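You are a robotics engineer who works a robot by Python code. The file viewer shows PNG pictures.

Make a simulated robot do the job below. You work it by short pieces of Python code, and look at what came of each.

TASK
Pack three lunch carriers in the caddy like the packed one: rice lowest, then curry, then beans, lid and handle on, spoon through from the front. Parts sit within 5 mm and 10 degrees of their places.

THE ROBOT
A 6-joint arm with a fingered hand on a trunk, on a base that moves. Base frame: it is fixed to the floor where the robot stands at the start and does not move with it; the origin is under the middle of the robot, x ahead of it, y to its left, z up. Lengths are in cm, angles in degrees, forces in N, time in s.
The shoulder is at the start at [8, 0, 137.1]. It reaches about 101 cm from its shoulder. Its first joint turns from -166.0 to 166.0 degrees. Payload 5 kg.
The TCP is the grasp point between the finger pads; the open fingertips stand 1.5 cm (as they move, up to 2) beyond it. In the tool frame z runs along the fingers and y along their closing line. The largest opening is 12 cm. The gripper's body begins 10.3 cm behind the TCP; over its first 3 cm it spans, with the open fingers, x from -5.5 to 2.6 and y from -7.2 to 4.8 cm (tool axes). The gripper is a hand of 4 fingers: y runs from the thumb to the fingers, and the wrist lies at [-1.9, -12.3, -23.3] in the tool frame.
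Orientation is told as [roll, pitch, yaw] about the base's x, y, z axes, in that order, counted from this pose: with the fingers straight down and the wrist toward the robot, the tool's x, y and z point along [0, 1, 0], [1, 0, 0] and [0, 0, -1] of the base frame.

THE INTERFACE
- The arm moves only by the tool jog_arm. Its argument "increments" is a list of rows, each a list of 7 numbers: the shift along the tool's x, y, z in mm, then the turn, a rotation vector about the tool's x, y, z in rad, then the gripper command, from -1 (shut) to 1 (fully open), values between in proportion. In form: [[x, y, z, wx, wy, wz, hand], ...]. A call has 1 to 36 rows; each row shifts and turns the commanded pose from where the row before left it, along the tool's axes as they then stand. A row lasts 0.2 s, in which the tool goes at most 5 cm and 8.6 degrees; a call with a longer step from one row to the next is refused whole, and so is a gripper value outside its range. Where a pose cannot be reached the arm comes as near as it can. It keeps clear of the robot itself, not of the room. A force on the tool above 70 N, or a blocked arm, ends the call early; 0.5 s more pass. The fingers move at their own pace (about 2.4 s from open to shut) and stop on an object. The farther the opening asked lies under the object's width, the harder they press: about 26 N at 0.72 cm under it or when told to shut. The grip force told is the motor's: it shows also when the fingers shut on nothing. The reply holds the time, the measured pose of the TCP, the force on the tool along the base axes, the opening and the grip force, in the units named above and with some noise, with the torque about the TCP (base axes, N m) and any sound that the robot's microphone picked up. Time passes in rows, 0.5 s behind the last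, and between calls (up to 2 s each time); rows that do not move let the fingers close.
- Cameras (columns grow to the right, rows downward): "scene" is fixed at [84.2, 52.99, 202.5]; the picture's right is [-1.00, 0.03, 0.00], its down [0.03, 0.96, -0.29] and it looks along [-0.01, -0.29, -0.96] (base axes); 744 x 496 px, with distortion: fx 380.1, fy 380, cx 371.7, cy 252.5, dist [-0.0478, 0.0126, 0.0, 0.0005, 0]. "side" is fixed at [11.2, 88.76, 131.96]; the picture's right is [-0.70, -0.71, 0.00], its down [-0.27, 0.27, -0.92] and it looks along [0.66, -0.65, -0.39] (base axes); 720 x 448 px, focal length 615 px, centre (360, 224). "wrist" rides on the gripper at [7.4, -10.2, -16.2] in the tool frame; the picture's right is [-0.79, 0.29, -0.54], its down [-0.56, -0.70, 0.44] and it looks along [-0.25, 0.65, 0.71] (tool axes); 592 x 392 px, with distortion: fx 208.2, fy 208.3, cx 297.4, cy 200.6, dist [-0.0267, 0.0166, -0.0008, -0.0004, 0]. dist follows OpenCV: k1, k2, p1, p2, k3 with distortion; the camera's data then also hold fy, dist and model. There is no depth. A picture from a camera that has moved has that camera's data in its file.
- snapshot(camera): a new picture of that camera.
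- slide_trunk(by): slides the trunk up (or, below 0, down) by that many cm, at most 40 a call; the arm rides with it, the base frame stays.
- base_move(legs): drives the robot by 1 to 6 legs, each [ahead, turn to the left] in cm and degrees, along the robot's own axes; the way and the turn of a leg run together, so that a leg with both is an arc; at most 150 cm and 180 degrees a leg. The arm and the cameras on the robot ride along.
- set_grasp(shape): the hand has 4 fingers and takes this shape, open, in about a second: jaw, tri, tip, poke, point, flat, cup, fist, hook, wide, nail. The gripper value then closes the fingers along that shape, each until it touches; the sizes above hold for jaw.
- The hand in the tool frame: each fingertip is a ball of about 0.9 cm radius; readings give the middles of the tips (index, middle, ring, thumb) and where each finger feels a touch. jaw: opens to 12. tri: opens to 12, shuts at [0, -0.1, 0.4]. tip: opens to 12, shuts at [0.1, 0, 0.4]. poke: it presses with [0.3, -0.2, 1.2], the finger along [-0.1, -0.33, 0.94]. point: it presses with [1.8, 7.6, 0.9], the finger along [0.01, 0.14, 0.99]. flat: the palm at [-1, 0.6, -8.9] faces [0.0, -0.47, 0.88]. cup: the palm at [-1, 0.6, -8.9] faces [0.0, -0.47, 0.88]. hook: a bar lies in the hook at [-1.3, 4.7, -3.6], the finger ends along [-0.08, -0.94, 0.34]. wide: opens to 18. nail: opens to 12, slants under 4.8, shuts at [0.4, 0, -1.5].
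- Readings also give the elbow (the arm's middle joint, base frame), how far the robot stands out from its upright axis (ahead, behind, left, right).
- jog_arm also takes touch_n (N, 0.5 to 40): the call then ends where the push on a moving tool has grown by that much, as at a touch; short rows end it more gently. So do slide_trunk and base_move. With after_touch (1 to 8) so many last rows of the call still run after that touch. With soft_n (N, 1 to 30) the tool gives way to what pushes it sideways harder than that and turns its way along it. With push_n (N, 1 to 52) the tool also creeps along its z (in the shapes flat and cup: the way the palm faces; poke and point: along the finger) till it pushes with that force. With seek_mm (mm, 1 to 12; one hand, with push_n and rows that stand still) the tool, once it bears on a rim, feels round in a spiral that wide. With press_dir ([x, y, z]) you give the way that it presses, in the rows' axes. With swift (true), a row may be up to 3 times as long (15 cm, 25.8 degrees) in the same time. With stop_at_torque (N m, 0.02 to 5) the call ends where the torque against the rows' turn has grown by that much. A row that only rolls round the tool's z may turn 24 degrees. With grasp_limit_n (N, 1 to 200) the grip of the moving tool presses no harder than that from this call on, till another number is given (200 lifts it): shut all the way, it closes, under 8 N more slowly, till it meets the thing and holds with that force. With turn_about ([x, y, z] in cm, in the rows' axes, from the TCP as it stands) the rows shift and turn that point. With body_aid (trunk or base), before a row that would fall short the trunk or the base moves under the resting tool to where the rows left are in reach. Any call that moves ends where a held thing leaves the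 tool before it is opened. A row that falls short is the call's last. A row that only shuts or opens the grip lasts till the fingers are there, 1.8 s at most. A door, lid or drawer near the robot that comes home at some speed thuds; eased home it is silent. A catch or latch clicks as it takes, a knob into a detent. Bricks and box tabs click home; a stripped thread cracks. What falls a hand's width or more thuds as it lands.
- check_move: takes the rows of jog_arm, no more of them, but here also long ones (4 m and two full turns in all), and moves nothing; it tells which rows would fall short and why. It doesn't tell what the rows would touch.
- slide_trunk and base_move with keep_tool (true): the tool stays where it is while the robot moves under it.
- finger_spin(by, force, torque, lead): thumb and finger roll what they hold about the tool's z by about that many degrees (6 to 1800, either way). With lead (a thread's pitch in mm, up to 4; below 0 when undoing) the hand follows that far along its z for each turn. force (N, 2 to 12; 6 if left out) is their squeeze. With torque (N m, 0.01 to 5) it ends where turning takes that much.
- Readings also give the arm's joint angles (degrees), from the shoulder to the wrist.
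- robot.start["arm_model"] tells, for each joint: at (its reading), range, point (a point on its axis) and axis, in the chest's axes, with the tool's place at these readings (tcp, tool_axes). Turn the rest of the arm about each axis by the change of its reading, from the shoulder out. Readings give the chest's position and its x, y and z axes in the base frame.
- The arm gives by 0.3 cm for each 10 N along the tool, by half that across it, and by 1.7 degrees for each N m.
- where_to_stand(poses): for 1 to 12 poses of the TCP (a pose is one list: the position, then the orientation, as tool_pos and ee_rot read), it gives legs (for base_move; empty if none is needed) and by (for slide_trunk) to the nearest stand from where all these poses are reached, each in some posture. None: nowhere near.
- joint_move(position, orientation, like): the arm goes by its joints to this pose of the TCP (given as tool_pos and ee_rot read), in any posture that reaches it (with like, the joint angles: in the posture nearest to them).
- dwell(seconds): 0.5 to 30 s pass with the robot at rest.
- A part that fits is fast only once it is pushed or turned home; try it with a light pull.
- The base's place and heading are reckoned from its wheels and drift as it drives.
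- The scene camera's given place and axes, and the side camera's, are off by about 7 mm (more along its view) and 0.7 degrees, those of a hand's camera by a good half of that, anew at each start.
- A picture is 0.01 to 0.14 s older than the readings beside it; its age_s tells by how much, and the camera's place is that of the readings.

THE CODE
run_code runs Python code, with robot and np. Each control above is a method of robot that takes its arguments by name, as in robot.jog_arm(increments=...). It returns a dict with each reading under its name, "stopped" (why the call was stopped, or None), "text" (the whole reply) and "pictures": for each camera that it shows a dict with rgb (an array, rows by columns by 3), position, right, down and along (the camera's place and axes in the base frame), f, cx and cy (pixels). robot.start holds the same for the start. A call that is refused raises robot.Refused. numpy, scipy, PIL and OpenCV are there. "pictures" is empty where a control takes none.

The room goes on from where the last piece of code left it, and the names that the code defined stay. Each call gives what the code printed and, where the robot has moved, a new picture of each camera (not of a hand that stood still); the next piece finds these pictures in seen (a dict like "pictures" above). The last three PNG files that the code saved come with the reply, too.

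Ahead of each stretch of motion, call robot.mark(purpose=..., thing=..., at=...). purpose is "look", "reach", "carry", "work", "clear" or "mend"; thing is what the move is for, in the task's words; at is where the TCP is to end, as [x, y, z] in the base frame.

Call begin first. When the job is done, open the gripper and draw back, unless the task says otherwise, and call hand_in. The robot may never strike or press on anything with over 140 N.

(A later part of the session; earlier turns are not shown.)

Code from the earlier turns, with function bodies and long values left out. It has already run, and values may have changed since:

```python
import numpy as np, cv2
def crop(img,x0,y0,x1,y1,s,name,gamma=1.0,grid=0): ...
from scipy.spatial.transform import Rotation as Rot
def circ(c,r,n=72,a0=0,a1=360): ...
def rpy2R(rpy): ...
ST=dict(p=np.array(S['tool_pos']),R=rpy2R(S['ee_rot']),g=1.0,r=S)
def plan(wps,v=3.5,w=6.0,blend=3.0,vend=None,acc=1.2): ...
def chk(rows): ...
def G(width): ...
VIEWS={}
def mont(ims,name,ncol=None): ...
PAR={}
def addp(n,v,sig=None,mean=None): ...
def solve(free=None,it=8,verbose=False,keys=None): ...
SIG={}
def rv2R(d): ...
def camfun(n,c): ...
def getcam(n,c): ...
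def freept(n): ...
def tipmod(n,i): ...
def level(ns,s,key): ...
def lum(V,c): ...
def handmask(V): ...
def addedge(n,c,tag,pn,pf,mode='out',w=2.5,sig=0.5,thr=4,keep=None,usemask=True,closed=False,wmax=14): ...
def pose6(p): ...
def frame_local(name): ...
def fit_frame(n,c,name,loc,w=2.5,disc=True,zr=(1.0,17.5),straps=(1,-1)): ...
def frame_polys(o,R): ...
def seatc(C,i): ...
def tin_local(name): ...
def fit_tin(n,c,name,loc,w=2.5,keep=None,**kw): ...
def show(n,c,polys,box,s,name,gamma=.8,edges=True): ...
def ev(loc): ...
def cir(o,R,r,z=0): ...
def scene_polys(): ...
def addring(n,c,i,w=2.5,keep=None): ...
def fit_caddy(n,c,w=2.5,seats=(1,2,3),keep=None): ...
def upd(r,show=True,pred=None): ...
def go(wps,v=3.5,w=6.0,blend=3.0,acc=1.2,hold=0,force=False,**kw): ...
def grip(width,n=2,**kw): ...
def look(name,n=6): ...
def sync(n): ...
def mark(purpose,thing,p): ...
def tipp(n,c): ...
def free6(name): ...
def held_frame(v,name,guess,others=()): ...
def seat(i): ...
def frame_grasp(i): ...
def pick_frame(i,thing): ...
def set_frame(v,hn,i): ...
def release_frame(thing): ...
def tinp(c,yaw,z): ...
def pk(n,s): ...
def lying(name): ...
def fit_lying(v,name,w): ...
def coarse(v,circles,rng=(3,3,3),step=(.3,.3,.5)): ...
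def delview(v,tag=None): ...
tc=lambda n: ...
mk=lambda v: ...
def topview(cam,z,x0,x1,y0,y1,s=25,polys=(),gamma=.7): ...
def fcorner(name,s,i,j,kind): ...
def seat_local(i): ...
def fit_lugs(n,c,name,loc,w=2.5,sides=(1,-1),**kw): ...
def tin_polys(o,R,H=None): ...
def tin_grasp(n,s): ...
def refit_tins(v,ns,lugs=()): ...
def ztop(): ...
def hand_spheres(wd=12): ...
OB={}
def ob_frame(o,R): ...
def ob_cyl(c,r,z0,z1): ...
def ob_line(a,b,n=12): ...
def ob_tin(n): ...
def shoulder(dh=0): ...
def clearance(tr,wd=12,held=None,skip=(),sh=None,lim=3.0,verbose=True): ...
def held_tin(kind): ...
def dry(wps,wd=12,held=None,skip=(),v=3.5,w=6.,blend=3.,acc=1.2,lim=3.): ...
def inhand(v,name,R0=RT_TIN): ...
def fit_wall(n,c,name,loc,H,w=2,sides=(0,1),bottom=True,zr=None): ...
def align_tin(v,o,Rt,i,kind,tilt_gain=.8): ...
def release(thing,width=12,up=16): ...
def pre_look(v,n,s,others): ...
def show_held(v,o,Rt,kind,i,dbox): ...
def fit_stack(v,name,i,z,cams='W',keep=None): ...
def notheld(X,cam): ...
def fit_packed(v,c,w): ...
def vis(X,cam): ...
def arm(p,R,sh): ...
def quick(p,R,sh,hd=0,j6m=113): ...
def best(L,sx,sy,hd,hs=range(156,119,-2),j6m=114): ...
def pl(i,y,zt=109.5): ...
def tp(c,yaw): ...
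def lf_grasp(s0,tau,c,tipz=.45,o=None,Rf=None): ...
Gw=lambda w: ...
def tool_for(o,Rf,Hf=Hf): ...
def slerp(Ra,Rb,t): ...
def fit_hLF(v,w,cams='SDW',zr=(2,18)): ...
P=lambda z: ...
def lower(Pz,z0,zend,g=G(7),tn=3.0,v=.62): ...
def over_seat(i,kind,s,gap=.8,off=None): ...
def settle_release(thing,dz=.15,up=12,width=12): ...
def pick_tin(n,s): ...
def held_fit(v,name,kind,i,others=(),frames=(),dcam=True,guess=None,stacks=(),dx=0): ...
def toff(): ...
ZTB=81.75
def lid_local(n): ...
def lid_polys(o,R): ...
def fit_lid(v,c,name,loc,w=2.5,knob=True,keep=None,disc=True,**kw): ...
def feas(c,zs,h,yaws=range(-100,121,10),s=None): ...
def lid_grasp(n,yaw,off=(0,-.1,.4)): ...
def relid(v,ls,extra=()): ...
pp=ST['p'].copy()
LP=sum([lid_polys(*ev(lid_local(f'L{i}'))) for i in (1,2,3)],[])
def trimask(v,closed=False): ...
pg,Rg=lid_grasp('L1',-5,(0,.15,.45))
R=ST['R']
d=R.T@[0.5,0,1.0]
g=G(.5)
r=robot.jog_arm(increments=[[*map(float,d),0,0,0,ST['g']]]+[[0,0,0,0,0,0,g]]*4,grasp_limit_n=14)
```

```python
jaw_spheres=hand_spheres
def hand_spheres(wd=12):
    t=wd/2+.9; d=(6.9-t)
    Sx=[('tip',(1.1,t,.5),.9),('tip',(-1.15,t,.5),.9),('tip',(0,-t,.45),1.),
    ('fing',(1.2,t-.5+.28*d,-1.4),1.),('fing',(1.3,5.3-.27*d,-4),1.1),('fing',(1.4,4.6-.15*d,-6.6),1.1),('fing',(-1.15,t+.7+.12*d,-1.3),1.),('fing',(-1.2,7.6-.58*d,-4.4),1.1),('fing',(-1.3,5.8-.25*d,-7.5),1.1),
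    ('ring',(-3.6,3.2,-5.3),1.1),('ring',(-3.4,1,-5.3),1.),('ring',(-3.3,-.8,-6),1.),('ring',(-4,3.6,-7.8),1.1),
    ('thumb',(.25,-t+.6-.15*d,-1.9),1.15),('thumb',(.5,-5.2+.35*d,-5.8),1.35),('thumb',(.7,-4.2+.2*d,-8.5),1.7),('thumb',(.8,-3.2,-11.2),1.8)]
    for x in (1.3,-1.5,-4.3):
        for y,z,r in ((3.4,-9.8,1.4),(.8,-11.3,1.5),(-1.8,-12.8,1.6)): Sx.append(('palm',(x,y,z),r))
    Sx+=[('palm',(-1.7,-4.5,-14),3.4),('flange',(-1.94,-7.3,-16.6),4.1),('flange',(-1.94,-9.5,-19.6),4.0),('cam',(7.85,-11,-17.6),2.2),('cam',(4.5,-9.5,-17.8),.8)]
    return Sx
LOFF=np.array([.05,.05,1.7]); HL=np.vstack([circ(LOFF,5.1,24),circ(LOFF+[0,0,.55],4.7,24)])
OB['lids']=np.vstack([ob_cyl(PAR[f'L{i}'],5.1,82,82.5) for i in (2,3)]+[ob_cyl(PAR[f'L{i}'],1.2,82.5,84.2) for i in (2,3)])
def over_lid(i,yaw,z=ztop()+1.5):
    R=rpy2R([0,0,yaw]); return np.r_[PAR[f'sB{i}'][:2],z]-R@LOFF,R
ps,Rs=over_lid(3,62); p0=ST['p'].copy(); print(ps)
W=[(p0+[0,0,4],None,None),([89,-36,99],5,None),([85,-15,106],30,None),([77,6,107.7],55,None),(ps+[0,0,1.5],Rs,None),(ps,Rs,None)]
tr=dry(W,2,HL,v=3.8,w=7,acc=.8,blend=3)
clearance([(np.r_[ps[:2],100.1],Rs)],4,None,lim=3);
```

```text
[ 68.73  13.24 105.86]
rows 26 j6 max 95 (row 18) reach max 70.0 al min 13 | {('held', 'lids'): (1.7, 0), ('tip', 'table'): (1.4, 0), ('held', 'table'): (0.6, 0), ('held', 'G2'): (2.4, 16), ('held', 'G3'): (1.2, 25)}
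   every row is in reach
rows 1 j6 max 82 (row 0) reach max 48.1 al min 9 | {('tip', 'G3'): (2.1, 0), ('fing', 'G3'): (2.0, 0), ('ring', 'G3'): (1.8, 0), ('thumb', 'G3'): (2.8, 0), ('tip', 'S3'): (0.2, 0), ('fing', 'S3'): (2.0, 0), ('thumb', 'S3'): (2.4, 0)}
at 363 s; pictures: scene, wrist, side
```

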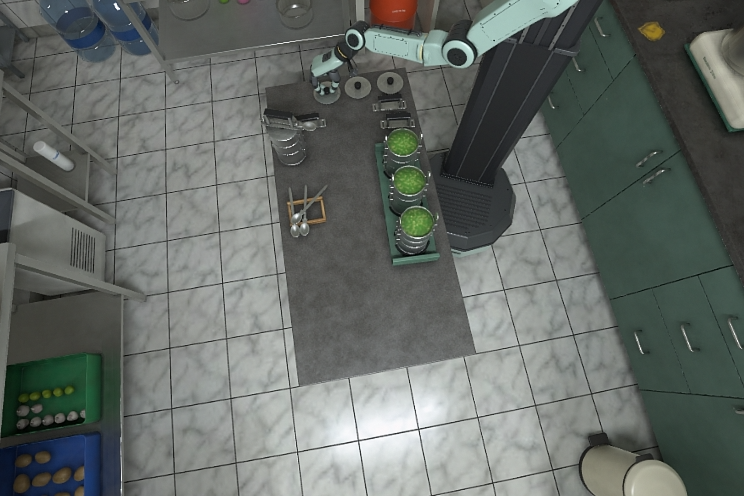

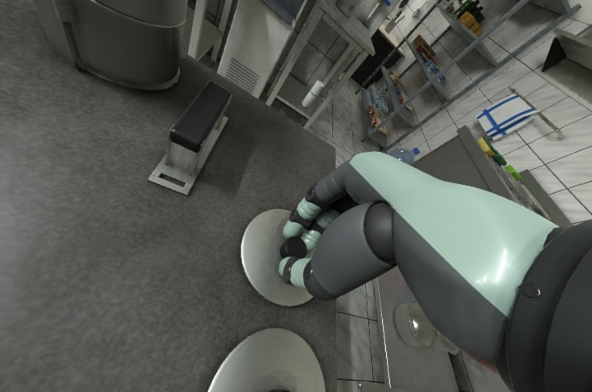

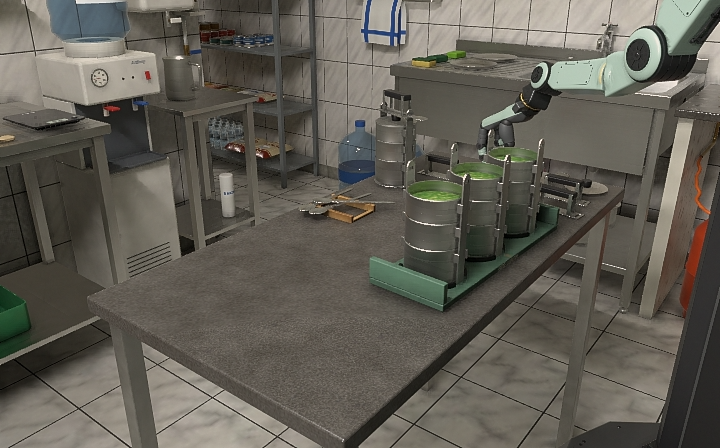

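```python
W=[(p0+[0,0,4],None,None),([89,-36,99],5,None),([85,-15,106.5],30,None),([77,6,108.2],55,None),(ps+[0,0,1.5],Rs,None),(ps,Rs,None)]
mark('carry','lid',np.r_[ps[:2],100.2])
r=go(W,v=3.8,w=7,acc=.8,blend=3,hold=2); print(r['fingertips'])
def held_lid(v,name,i,guess):
    trimask(v,True); addp(name,guess,[.3,.3,.15,3,3,.01]); loc=inhand(v,name); st=f"st{VIEWS[v]['stand']}"
    for w in (3.5,2,1.3):
        fit_lid(v,'W',name,loc,w,knob=False); fit_lid(v,'D',name,loc,min(w,2),knob=False)
        fit_frame(v,'W',f'G{i}',seat_local(i),min(w,2),disc=False,zr=(8,18.5),straps=(-1,))
        n=f'sB{i}'; o,R=ev(loc); hull=getcam(v,'W').proj(cir(o,R,5.4)).astype(np.float32)
        kp=lambda X,cam:np.array([cv2.pointPolygonTest(hull,(float(a),float(b)),False)<0 for a,b in cam.proj(X)])
        fit_tin(v,'W',n,([n],lambda a:(a,np.eye(3))),min(w,2),keep=kp)
        for j in (1,2,3):
            if j!=i and j not in LIDDED: fit_tin(v,'W',f'sB{j}',([f'sB{j}'],lambda a:(a,np.eye(3))),min(w,2),keep=kp)
        solve([name,'n_'+v],it=3)
    o,R=ev(loc); print('in hand',PAR[name],SIG[name],'n',PAR['n_'+v]); print('lid',o,Rot.from_matrix(R).as_euler('xyz',degrees=True),'tin',PAR[f'sB{i}'],'frame',PAR[f'G{i}'])
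    return o,R
LIDDED=set()
look('v64'); o,Rl=held_lid('v64','hL1',3,np.r_[.05,.05,1.7,0,0,0])
PP=lid_polys(o,Rl)+[circ(PAR['sB3'],5.08,49,0,367.5)]+frame_polys(*ev(seat_local(3)))
show('v64','W',PP,(190,180,350,340),7,'a.png',gamma=.7); show('v64','D',PP,(390,100,490,210),10,'b.png',gamma=.7);
```

```text
t 368.3 stop None p [ 68.82  13.09 106.12] rpy [ 0.16  0.02 62.11] F [0.0, 0.4, -0.1] M [-0.01, 0.02, 0.03] w 1.74 gf 13.7 q [33.7, 7.3, 0.0, 119.4, 13.8, -91.9, -18.2] h 152.05
    mean force: [-0.16, -0.03, -0.68] | touch: [[0.81, 1.17, 0.45], [-0.83, 1.02, 0.41], -, [0.03, -1.05, 0.33]]
[[1.05, 1.62, 0.47], [-1.25, 1.64, 0.35], [-3.39, -0.58, -7.82], [0.02, -1.8, 0.36]]
in hand [-0.07  0.23  1.72 -0.1  -1.23 -0.  ] [0.02 0.02 0.05 0.44 0.45 0.01] n [ 0.01  0.1  -0.01  0.02 -0.01  0.02]
lid [ 68.99  13.37 104.4 ] [ -0.1    1.07 152.13] tin [68.71 13.31 98.43] frame [68.74 13.32  4.35]
at 368 s; pictures: scene, wrist, side, a.png, b.png
```

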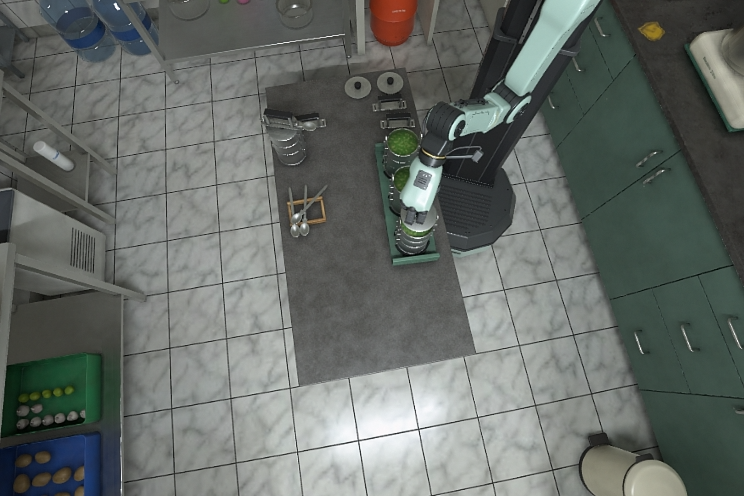

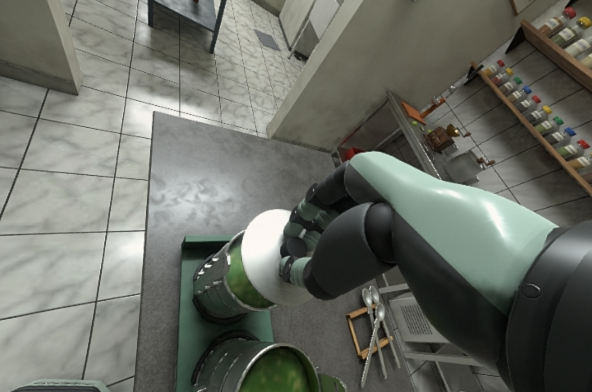

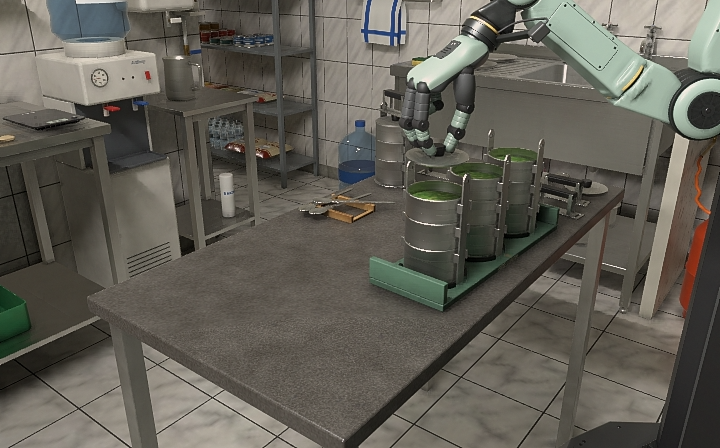

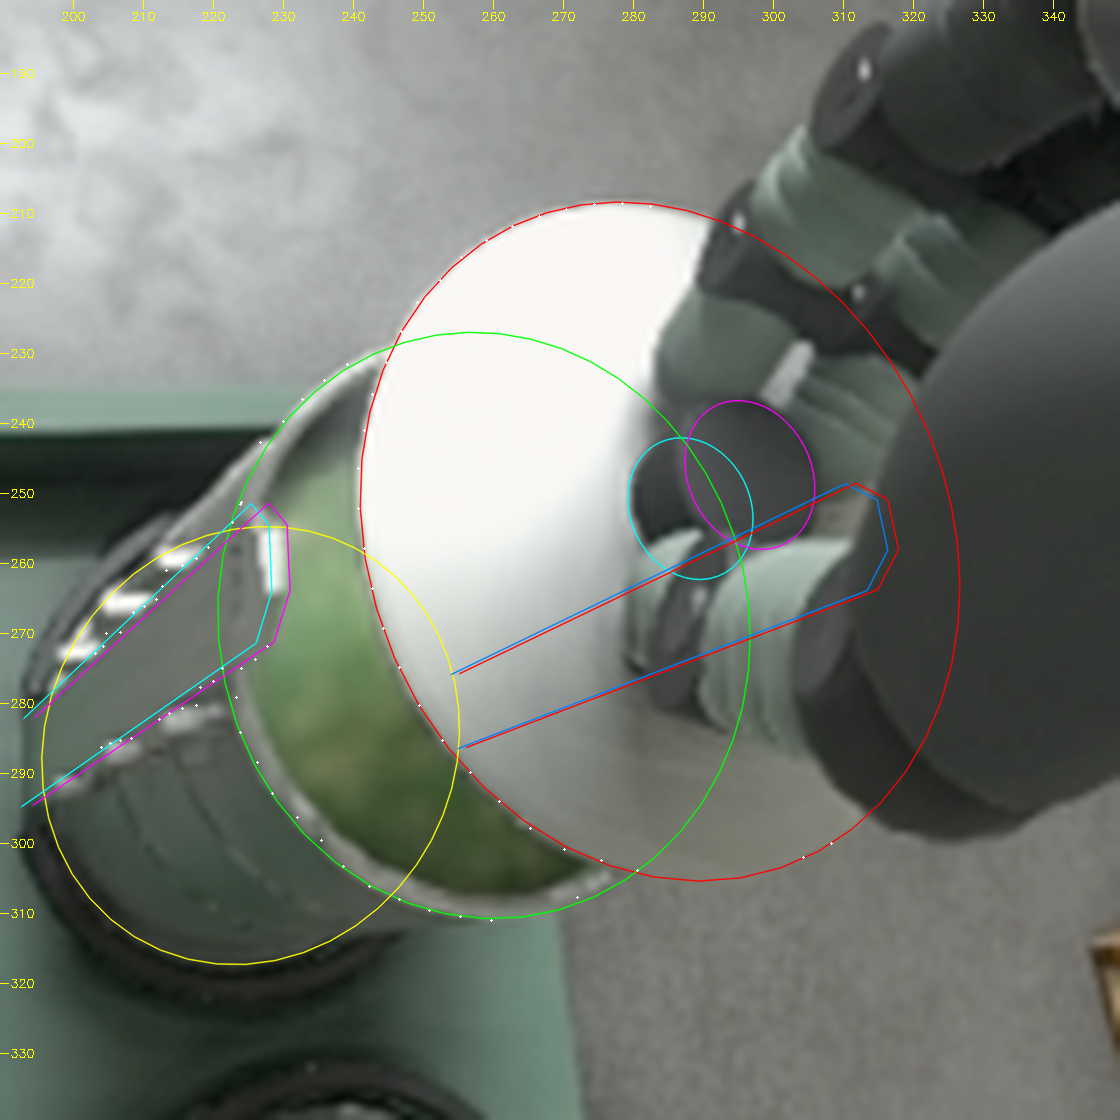

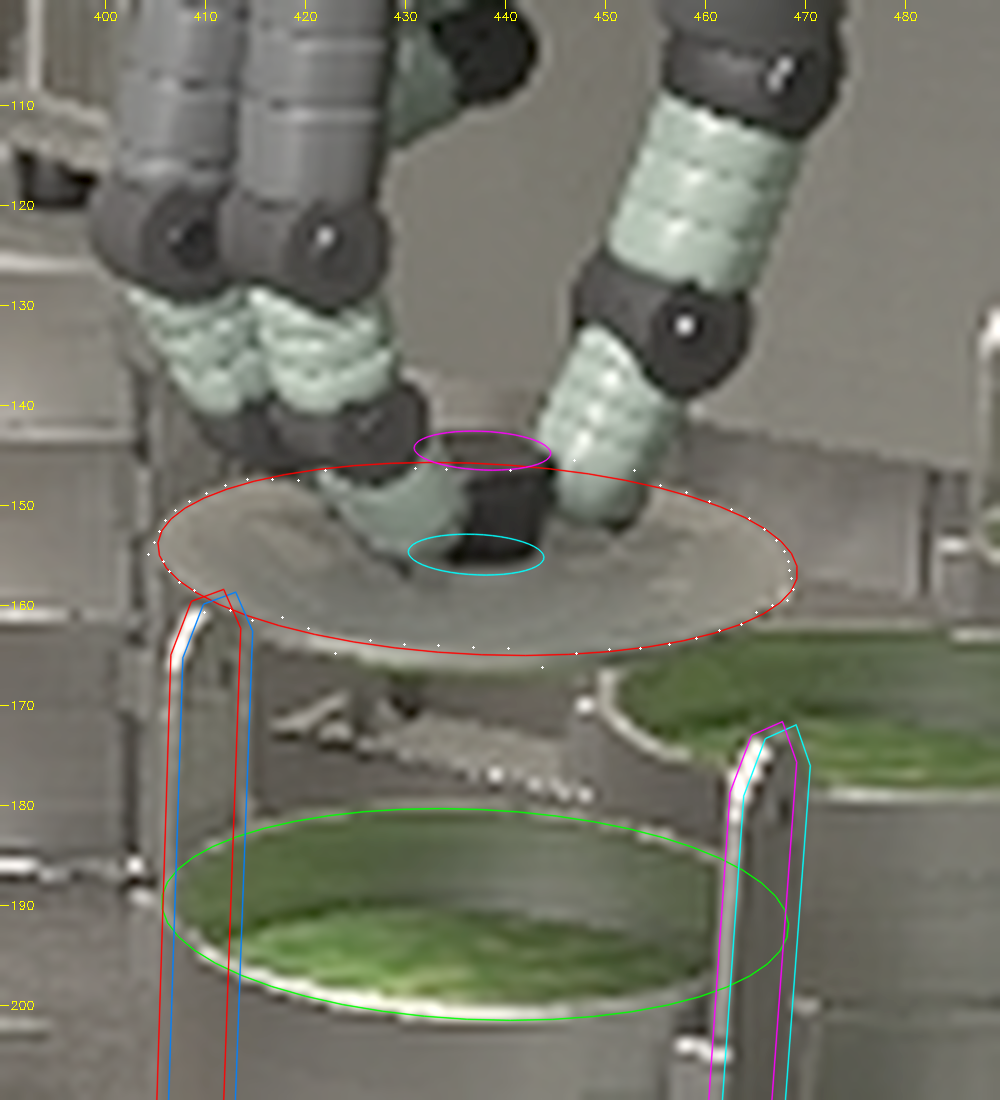

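```python
def align_lid(v,o,Rl,i,gain=.7):
    sync(v); p0,R0=ST['p'].copy(),ST['R'].copy(); c=.7*PAR[f'sB{i}'][:2]+.3*PAR[f'G{i}'][:2]
    dR=rv2R(np.degrees(np.cross(Rl[:,2],[0,0,1]))*gain)
    return lambda z:(np.r_[c,z]+dR@(p0-o),dR@R0)
Pz=align_lid('v64',o,Rl,3); print(Pz(o[2])[0]-ST['p'])
z=lower(Pz,o[2]-.2,97.9,g=ST['g'],tn=3.0,v=.5); print(ST['r']['fingertips'])
look('v65')
PP=lid_polys(np.r_[PAR['sB3'][:2],98.6],np.eye(3))+[circ(PAR['sB3'],5.08,49,0,367.5)]+frame_polys(*ev(seat_local(3)))
show('v65','W',PP,(190,180,350,340),7,'a.png',gamma=.7); crop(VIEWS['v65']['D'].img,390,140,490,230,10,'b.png',gamma=.7,grid=10);
```

```text
[-0.25 -0.06  0.  ]
t 371.6 stop stopped in row 14: the force on the tool changed by as much as was asked; the commanded pose now lies on the row's line, as far along as the tool got p [ 68.54  13.05 100.49] rpy [ 0.85 -0.13 62.08] F [-0.3, 0.1, 1.0] M [-0.05, 0.04, -0.04] w 1.81 gf 11.3 q [33.9, 3.6, 0.0, 113.5, 14.5, -82.7, -20.2] h 152.05
    touch: [[0.8, 1.08, 0.2], [-0.66, 1.15, 0.28], -, [0.05, -1.41, 0.52]] | stopped in row 14: the force on the tool changed by as much as was asked; the commanded pose now lies on the row's line, as far along as the tool got
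rim z 98.77219263796876
[[1.06, 1.69, 0.37], [-1.13, 1.56, 0.41], [-3.39, -0.58, -7.82], [0.02, -1.8, 0.36]]
at 372 s; pictures: scene, wrist, side, a.png, b.png
```

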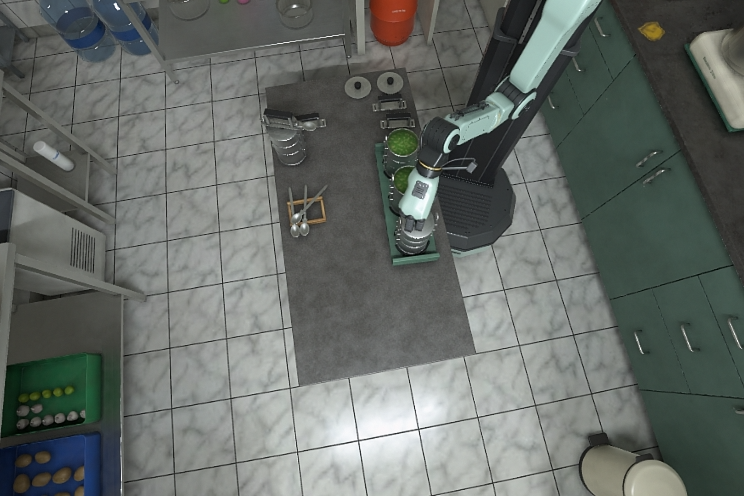

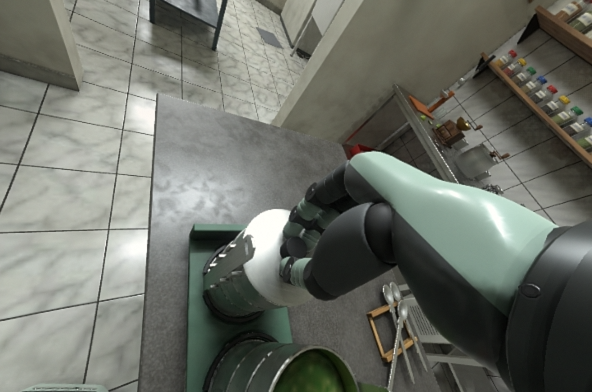

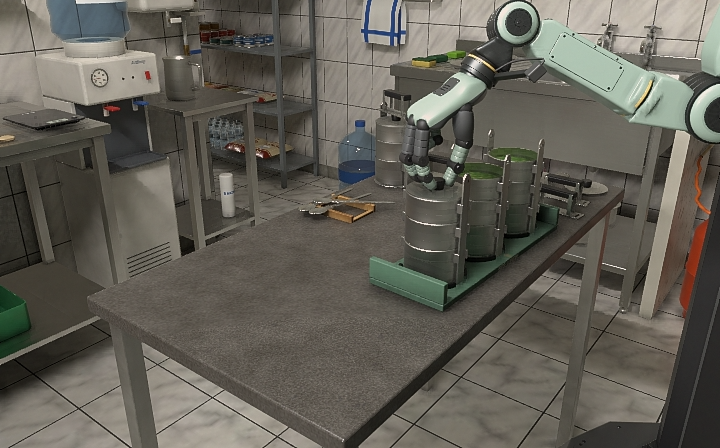

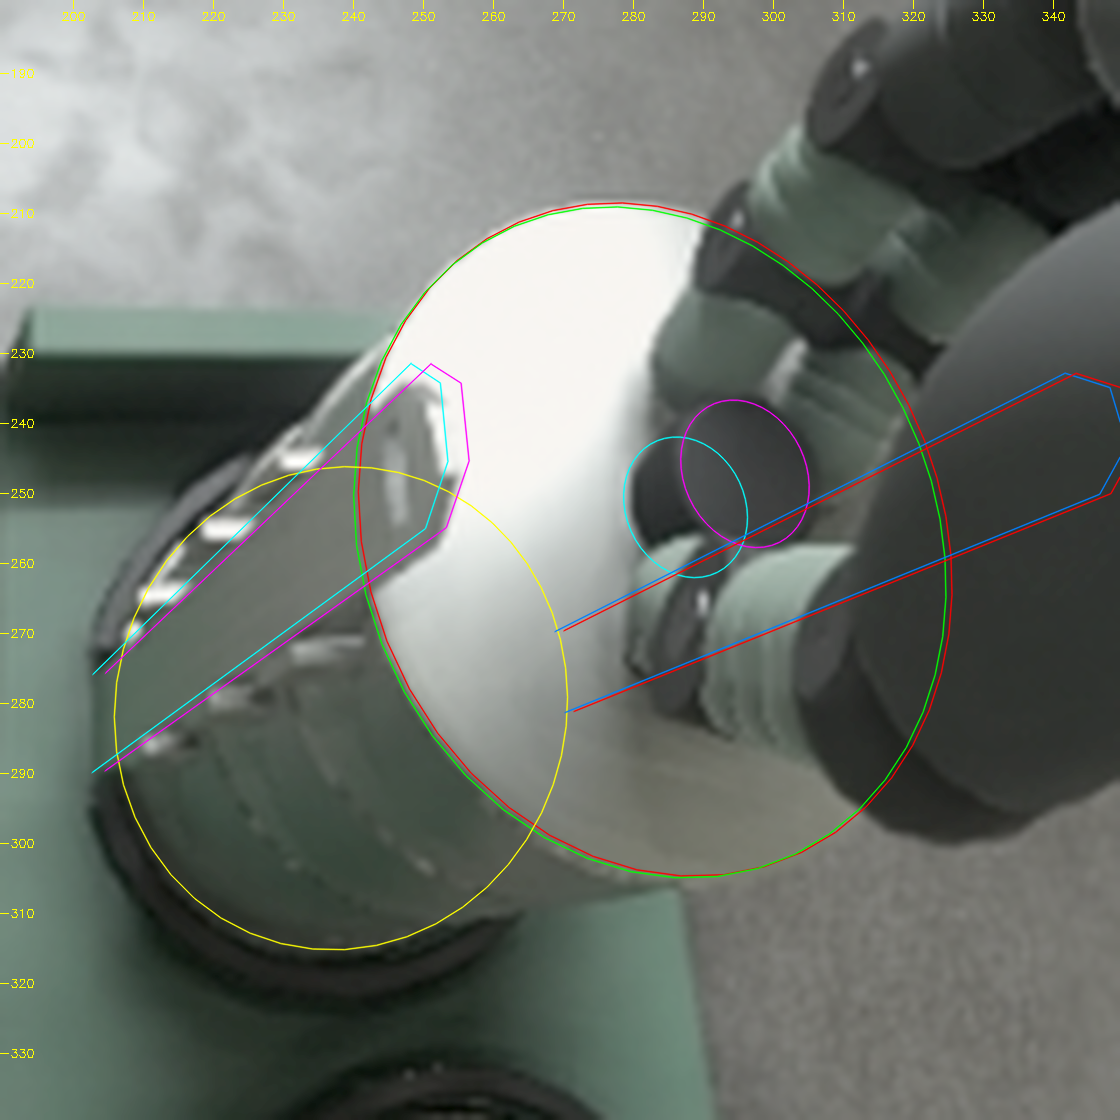

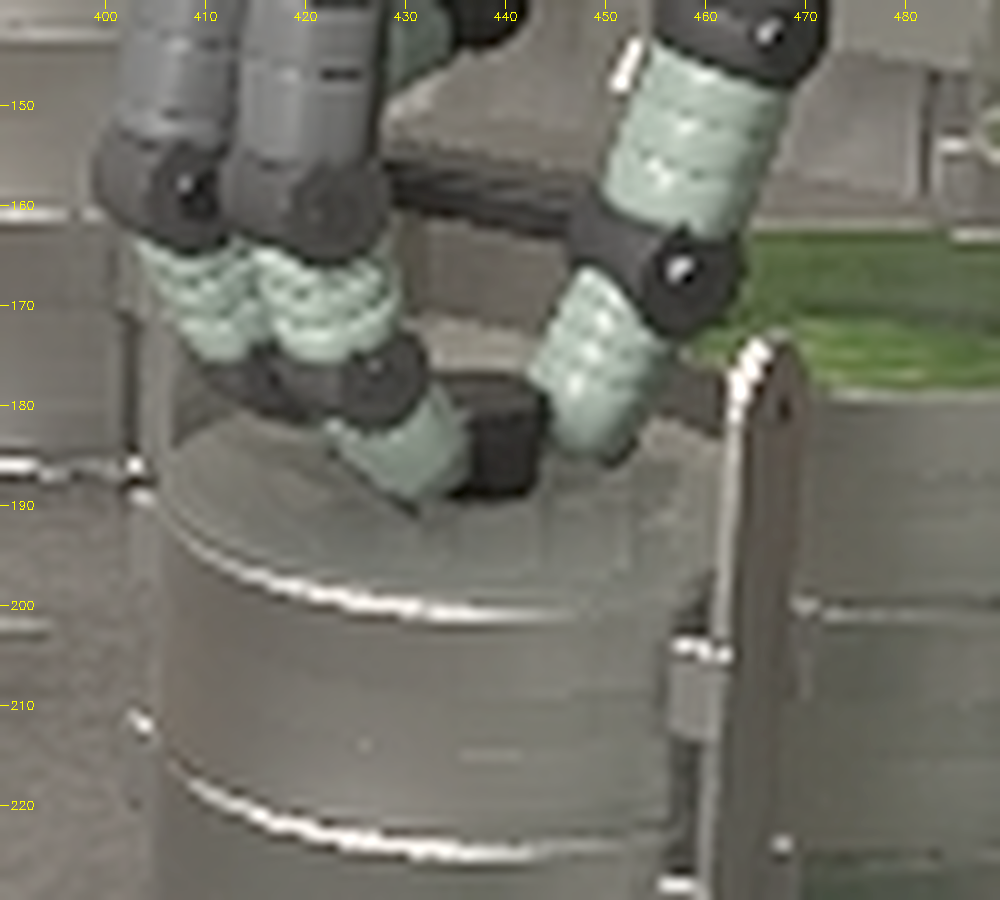

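```python
def press(dz=.4,tn=9):
    d=ST['R'].T@[0,0,-dz*10/4]; z0=ST['p'][2]
    r=robot.jog_arm(increments=[[*map(float,d),0,0,0,ST['g']]]*4,touch_n=tn); upd(r); print('   sank',round(z0-ST['p'][2],2),r['fingertips']); return r
mark('work','lid',ST['p']-[0,0,.2])
r=press(.4,8)
look('v66')
mont([crop(VIEWS[v]['D'].img,395,165,480,215,10,None,gamma=.7,grid=10) for v in ('v65','v66')],'b.png',1)
```

```text
t 372.6 stop None p [ 68.51  13.1  100.47] rpy [ 0.85 -0.14 62.11] F [0.3, 0.2, 6.1] M [-0.15, 0.14, -0.01] w 1.76 gf 14.1 q [33.8, 3.6, 0.0, 113.4, 14.5, -82.6, -20.2] h 152.12
    touch: [[0.8, 1.18, 0.41], [-0.78, 1.13, 0.25], -, [0.17, -1.64, 0.82]]
   sank 0.02 [[1.05, 1.68, 0.6], [-1.21, 1.58, 0.41], [-3.39, -0.58, -7.82], [0.02, -1.8, 0.36]]
at 373 s; pictures: scene, wrist, side, b.png
```

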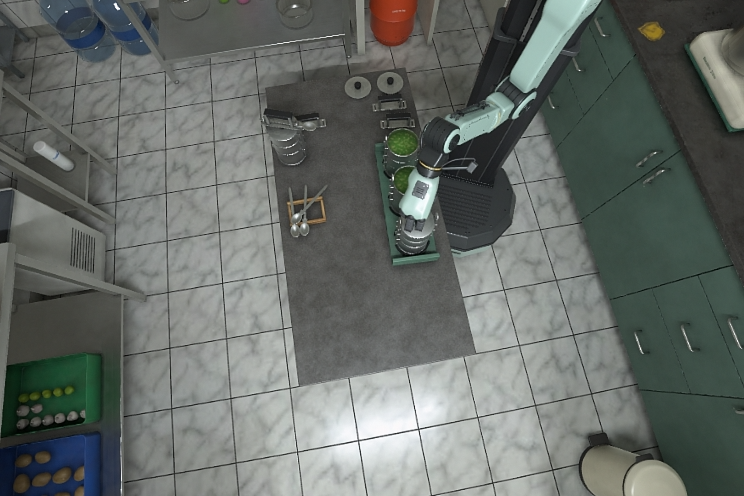

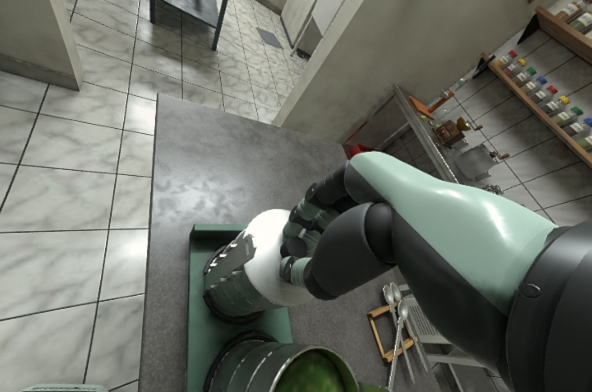

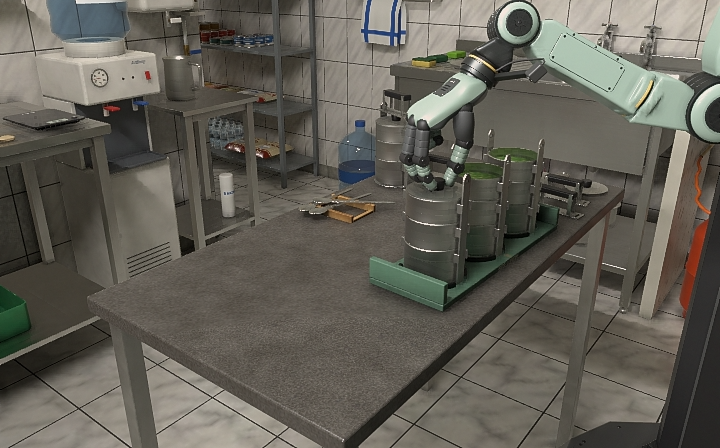

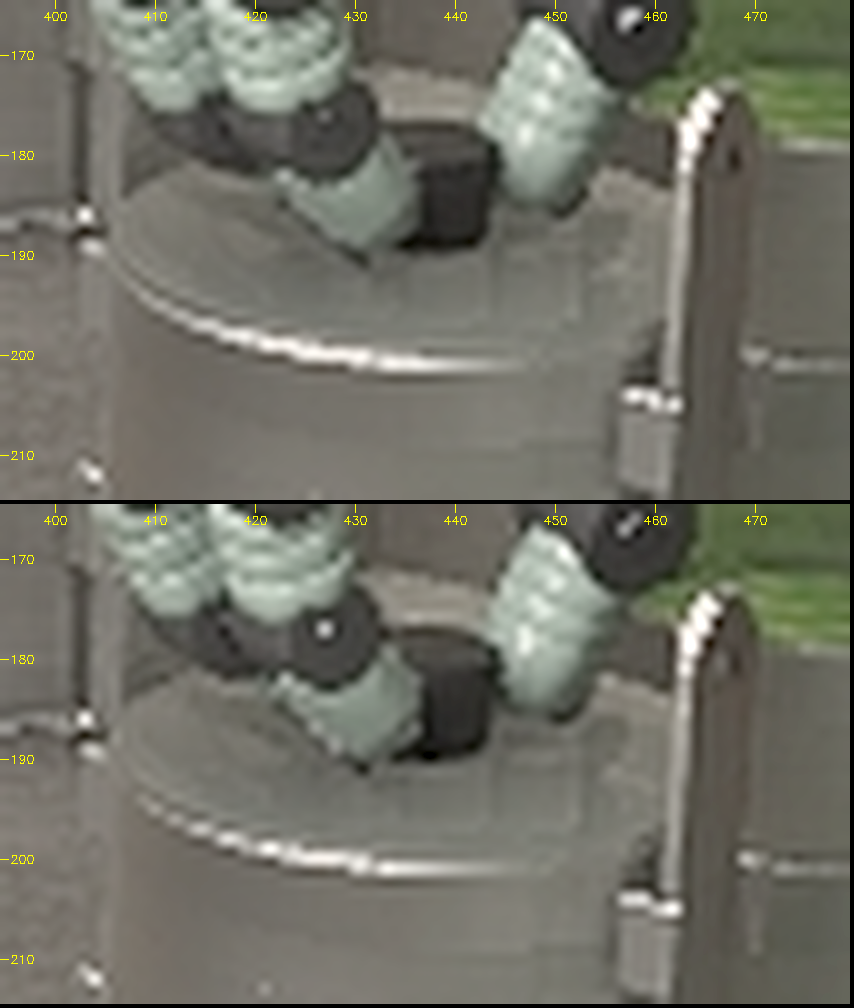

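```python
def ease_release(thing,dz=.33,width=4.2,up=8):
    mark('clear',thing,ST['p']+[0,0,up]); d=ST['R'].T@[0,0,dz*10]; g=G(width)
    r=robot.jog_arm(increments=[[*map(float,d),0,0,0,ST['g']],[0,0,0,0,0,0,ST['g']]]+[[0,0,0,0,0,0,g]]*2); ST['g']=g; upd(r); free='touch:' not in r['text']; print('   free',free,r['fingertips']); return free
free=ease_release('lid')
LIDDED.add(3); OB['S3']=np.vstack([ob_cyl(PAR['G3'],5.1,83.5,98.7),ob_cyl(PAR['G3'],1.2,98.7,100.4)])
ZK=ZTB+PAR['LD'][1]+1.1+.35
p0,R0=ST['p'].copy(),ST['R'].copy(); pg,Rg=lid_grasp('L2',-15,(0,.15,.45)); print(pg); g0=G(4.4)
W=[(p0+[0,0,6],R0,g0),([76,0,107],40,g0),([82,-22,105],10,g0),(pg+[0,3,10],Rg,g0),(pg+[0,0,3],Rg,g0)]
tr=dry(W,4.4,v=4.2,w=8,blend=3)
rows,_=plan(W+[(pg,Rg,g0)],4.2,8,3); print(chk(rows))
```

```text
t 374.6 stop None p [ 68.49  13.06 100.45] rpy [ 0.87  0.   62.13] F [-0.1, 0.8, 0.5] M [-0.01, -0.03, -0.01] w 4.33 gf 0.0 q [33.8, 3.5, 0.0, 113.5, 14.5, -82.8, -20.2] h 152.09
    mean force: [-0.13, 0.06, 0.73]
   free True [[1.22, 2.99, 0.5], [-1.11, 3.03, 0.4], [-3.13, -0.79, -6.64], [0.04, -3.11, 0.29]]
[ 84.39 -48.62  84.18]
rows 23 j6 max 94 (row 5) reach max 60.8 al min 7 | {('tip', 'G3'): (2.3, 0), ('fing', 'G3'): (2.1, 0), ('ring', 'G3'): (2.7, 0), ('thumb', 'G3'): (2.8, 0), ('tip', 'S3'): (0.9, 0), ('fing', 'S3'): (2.2, 0), ('thumb', 'S3'): (2.3, 0), ('tip', 'G1'): (1.9, 9), ('tip', 'lids'): (2.3, 22)}
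   every row is in reach
every row is in reach
at 375 s; pictures: scene, wrist, side
```

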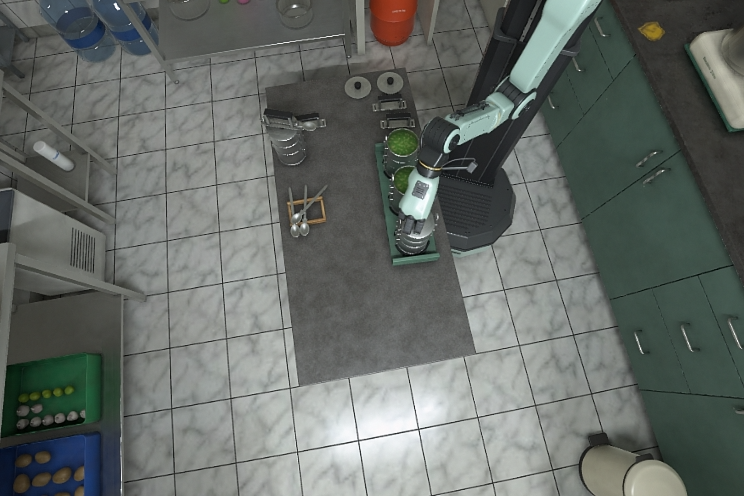

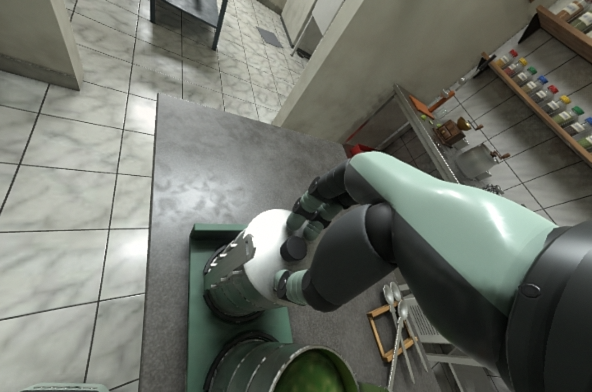

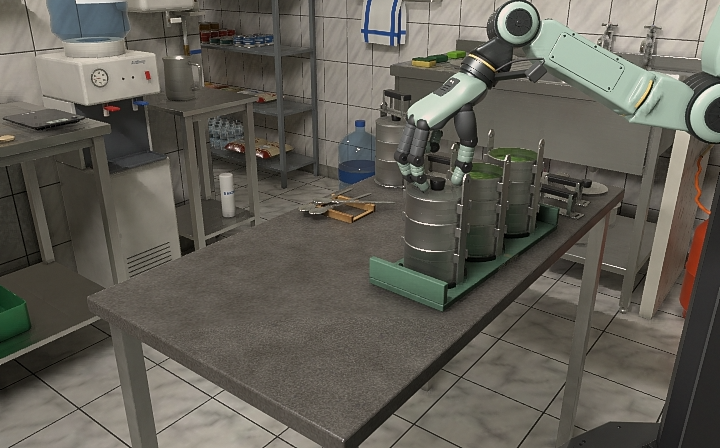

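```python
W=[(p0+[0,0,6],R0,g0),([78,0,107.3],40,g0),([84,-22,105.5],10,g0),(pg+[0,3,10],Rg,g0),(pg+[0,0,3],Rg,g0)]
tr=dry(W,4.4,v=4.2,w=8,blend=3)
mark('reach','lid',pg)
r=go(W,v=4.2,w=8,blend=3)
look('v67'); trimask('v67'); relid('v67',(2,3))
def fit_onlid(v,i,cams='SD'):
    n=f'OL{i}'; addp(n,[*PAR[f'sB{i}'][:2],98.7,0,0,0],[.3,.3,.3,3,3,.01]); loc=([n],lambda p:pose6(p))
    for w in (2,1.2):
        for c in cams: fit_lid(v,c,n,loc,w)
        solve([n],it=3)
    print(n,PAR[n],SIG[n],'tin',PAR[f'sB{i}']); return lid_polys(*ev(loc))
PP=fit_onlid('v67',3)
LP=sum([lid_polys(*ev(lid_local(f'L{i}'))) for i in (2,3)],[])
show('v67','W',LP+tipp('v67','W'),(200,170,400,360),5,'a.png',gamma=.7)
mont([show('v67','D',PP,(390,150,490,230),9,None,gamma=.7),crop(VIEWS['v67']['D'].img,390,150,490,230,9,None,gamma=.7)],'b.png');
```

```text
rows 23 j6 max 94 (row 5) reach max 60.8 al min 9 | {('tip', 'G3'): (2.3, 0), ('fing', 'G3'): (2.1, 0), ('ring', 'G3'): (2.8, 0), ('thumb', 'G3'): (2.8, 0), ('tip', 'S3'): (0.9, 0), ('fing', 'S3'): (2.2, 0), ('thumb', 'S3'): (2.3, 0), ('tip', 'G1'): (2.8, 9), ('tip', 'lids'): (2.3, 22)}
   every row is in reach
t 379.7 stop None p [ 84.42 -48.52  87.07] rpy [  0.06   0.06 -14.93] F [-1.5, 0.4, -0.1] M [-0.03, 0.0, -0.01] w 4.43 gf 0.1 q [105.9, 9.0, 0.0, 83.7, 12.9, -58.0, -21.7] h 152.09
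n [-0.   -0.07 -0.15 -0.01  0.    0.02] [array([ 84.55, -48.66]), array([ 72.14, -50.34])] at [ 84.44 -48.49  86.81]
OL3 [68.72 13.39 98.77 -0.44  0.14  0.  ] [0.04 0.04 0.03 0.46 0.46 0.01] tin [68.71 13.31 98.43]
at 380 s; pictures: scene, wrist, side, a.png, b.png
```

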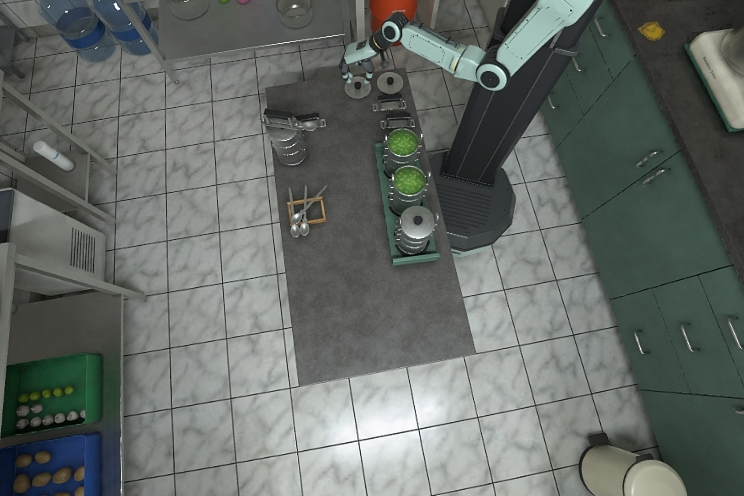

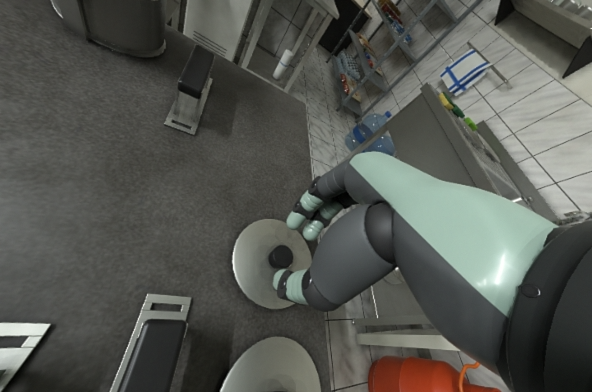

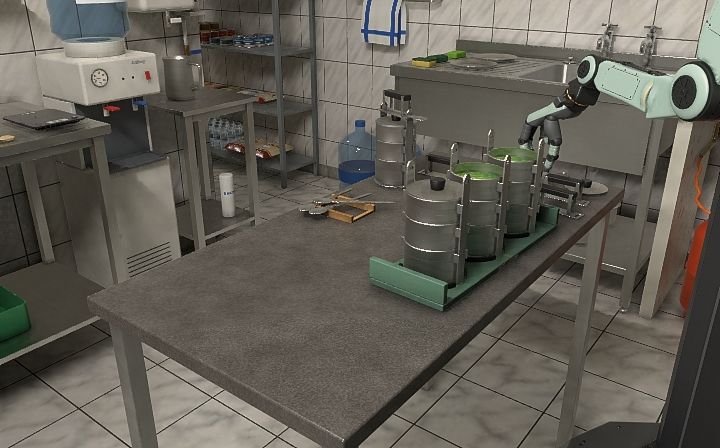

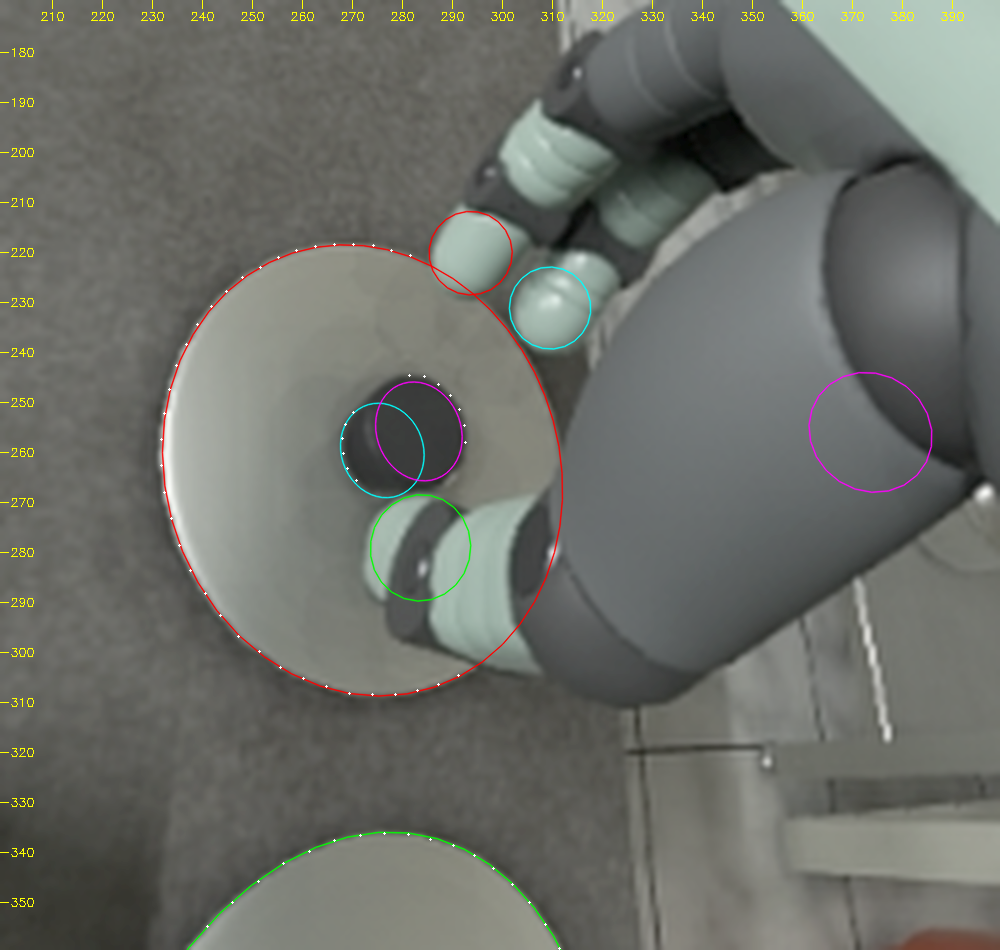

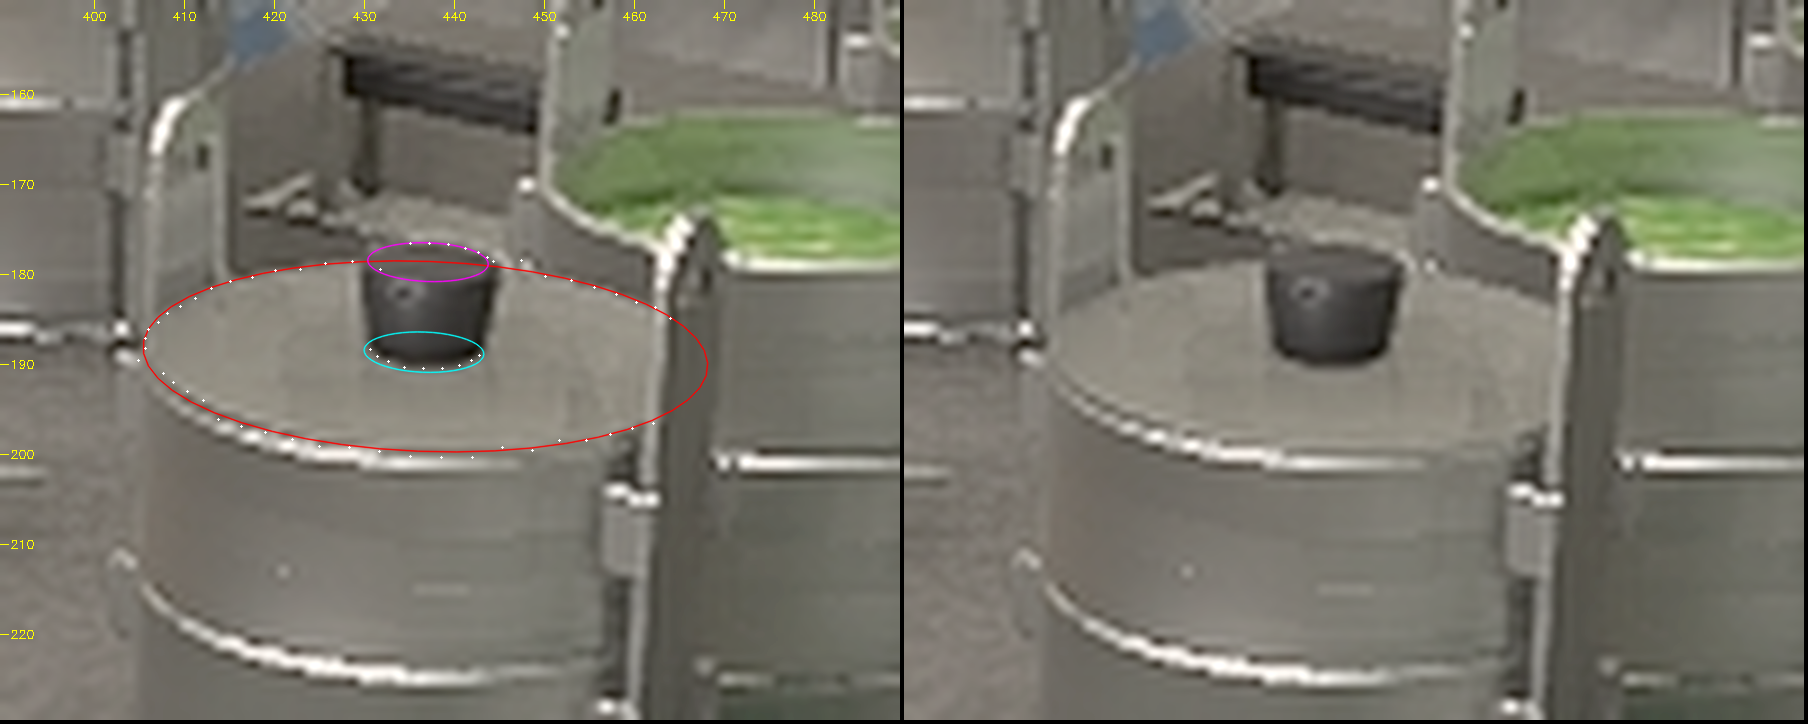

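```python
def pick_lid(n,yaw):
    pg,Rg=lid_grasp(n,yaw,(0,.15,.45)); pg=pg-[0,0,.1]; g0=ST['g']
    r=go([(pg+[0,0,1.8],Rg,g0),(pg,Rg,g0)],v=.6,blend=.4,touch_n=2)
    rows=[[0,0,0,0,0,0,G(.5)]]*4
    if r['stopped'] is not None or 'touch:' in r['text']: rows=[[*map(float,ST['R'].T@[0,0,1.0]),0,0,0,g0]]+rows
    r=robot.jog_arm(increments=rows,grasp_limit_n=14); ST['g']=G(.5); upd(r); print(r['fingertips'])
    assert r['gripper_force']>6 and r['gripper_width']>1.3
pick_lid('L2',-15)
OB['lids']=np.vstack([ob_cyl(PAR[f'L{i}'],5.1,82,82.5) for i in (3,)]+[ob_cyl(PAR[f'L{i}'],1.2,82.5,84.2) for i in (3,)])
LOFF=np.array([-.03,.18,1.72])
ps,Rs=over_lid(2,58); p0=ST['p'].copy(); print(ps)
W=[(p0+[0,0,5],None,None),([85,-36,100],0,None),([83,-19,107],25,None),([76,-4,108],50,None),(ps+[0,0,1.5],Rs,None),(ps,Rs,None)]
tr=dry(W,2,HL,v=3.8,w=7,acc=.8,blend=3)
clearance([(np.r_[ps[:2],100.4],Rs)],4.2,None,lim=3);
```

```text
t 381.1 stop None p [ 84.43 -48.67  84.39] rpy [  0.09   0.04 -14.87] F [0.6, 0.6, 0.9] M [0.01, 0.02, 0.02] w 4.43 gf 0.0 q [106.1, 9.5, 0.0, 78.8, 13.7, -53.6, -23.1] h 152.09
t 383.2 stop None p [ 84.31 -48.66  84.27] rpy [  0.07   0.1  -14.91] F [-0.1, 0.6, -0.4] M [0.04, 0.03, 0.01] w 1.53 gf 10.3 q [106.2, 9.4, 0.0, 78.8, 13.8, -53.5, -23.2] h 152.09
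    mean force: [-0.02, -0.07, 0.07] | touch: [[0.78, 1.09, 0.32], [-0.55, 0.97, 0.15], -, [0.04, -1.15, 0.27]]
[[1.21, 1.58, 0.51], [-1.14, 1.39, 0.37], [-3.34, -0.65, -7.57], [-0.13, -2.01, 0.26]]
[ 69.95  -0.29 105.88]
rows 23 j6 max 99 (row 18) reach max 62.5 al min 4 | {('held', 'lids'): (2.3, 0), ('tip', 'table'): (1.4, 0), ('held', 'table'): (0.6, 0), ('held', 'G1'): (2.5, 13), ('held', 'G2'): (1.2, 22)}
   every row is in reach
rows 1 j6 max 87 (row 0) reach max 42.9 al min 0 | {('tip', 'G2'): (1.9, 0), ('fing', 'G2'): (1.6, 0), ('ring', 'G2'): (2.0, 0), ('thumb', 'G2'): (2.7, 0), ('tip', 'S2'): (0.5, 0), ('fing', 'S2'): (2.3, 0), ('thumb', 'S2'): (2.7, 0)}
at 383 s; pictures: scene, wrist, side
```

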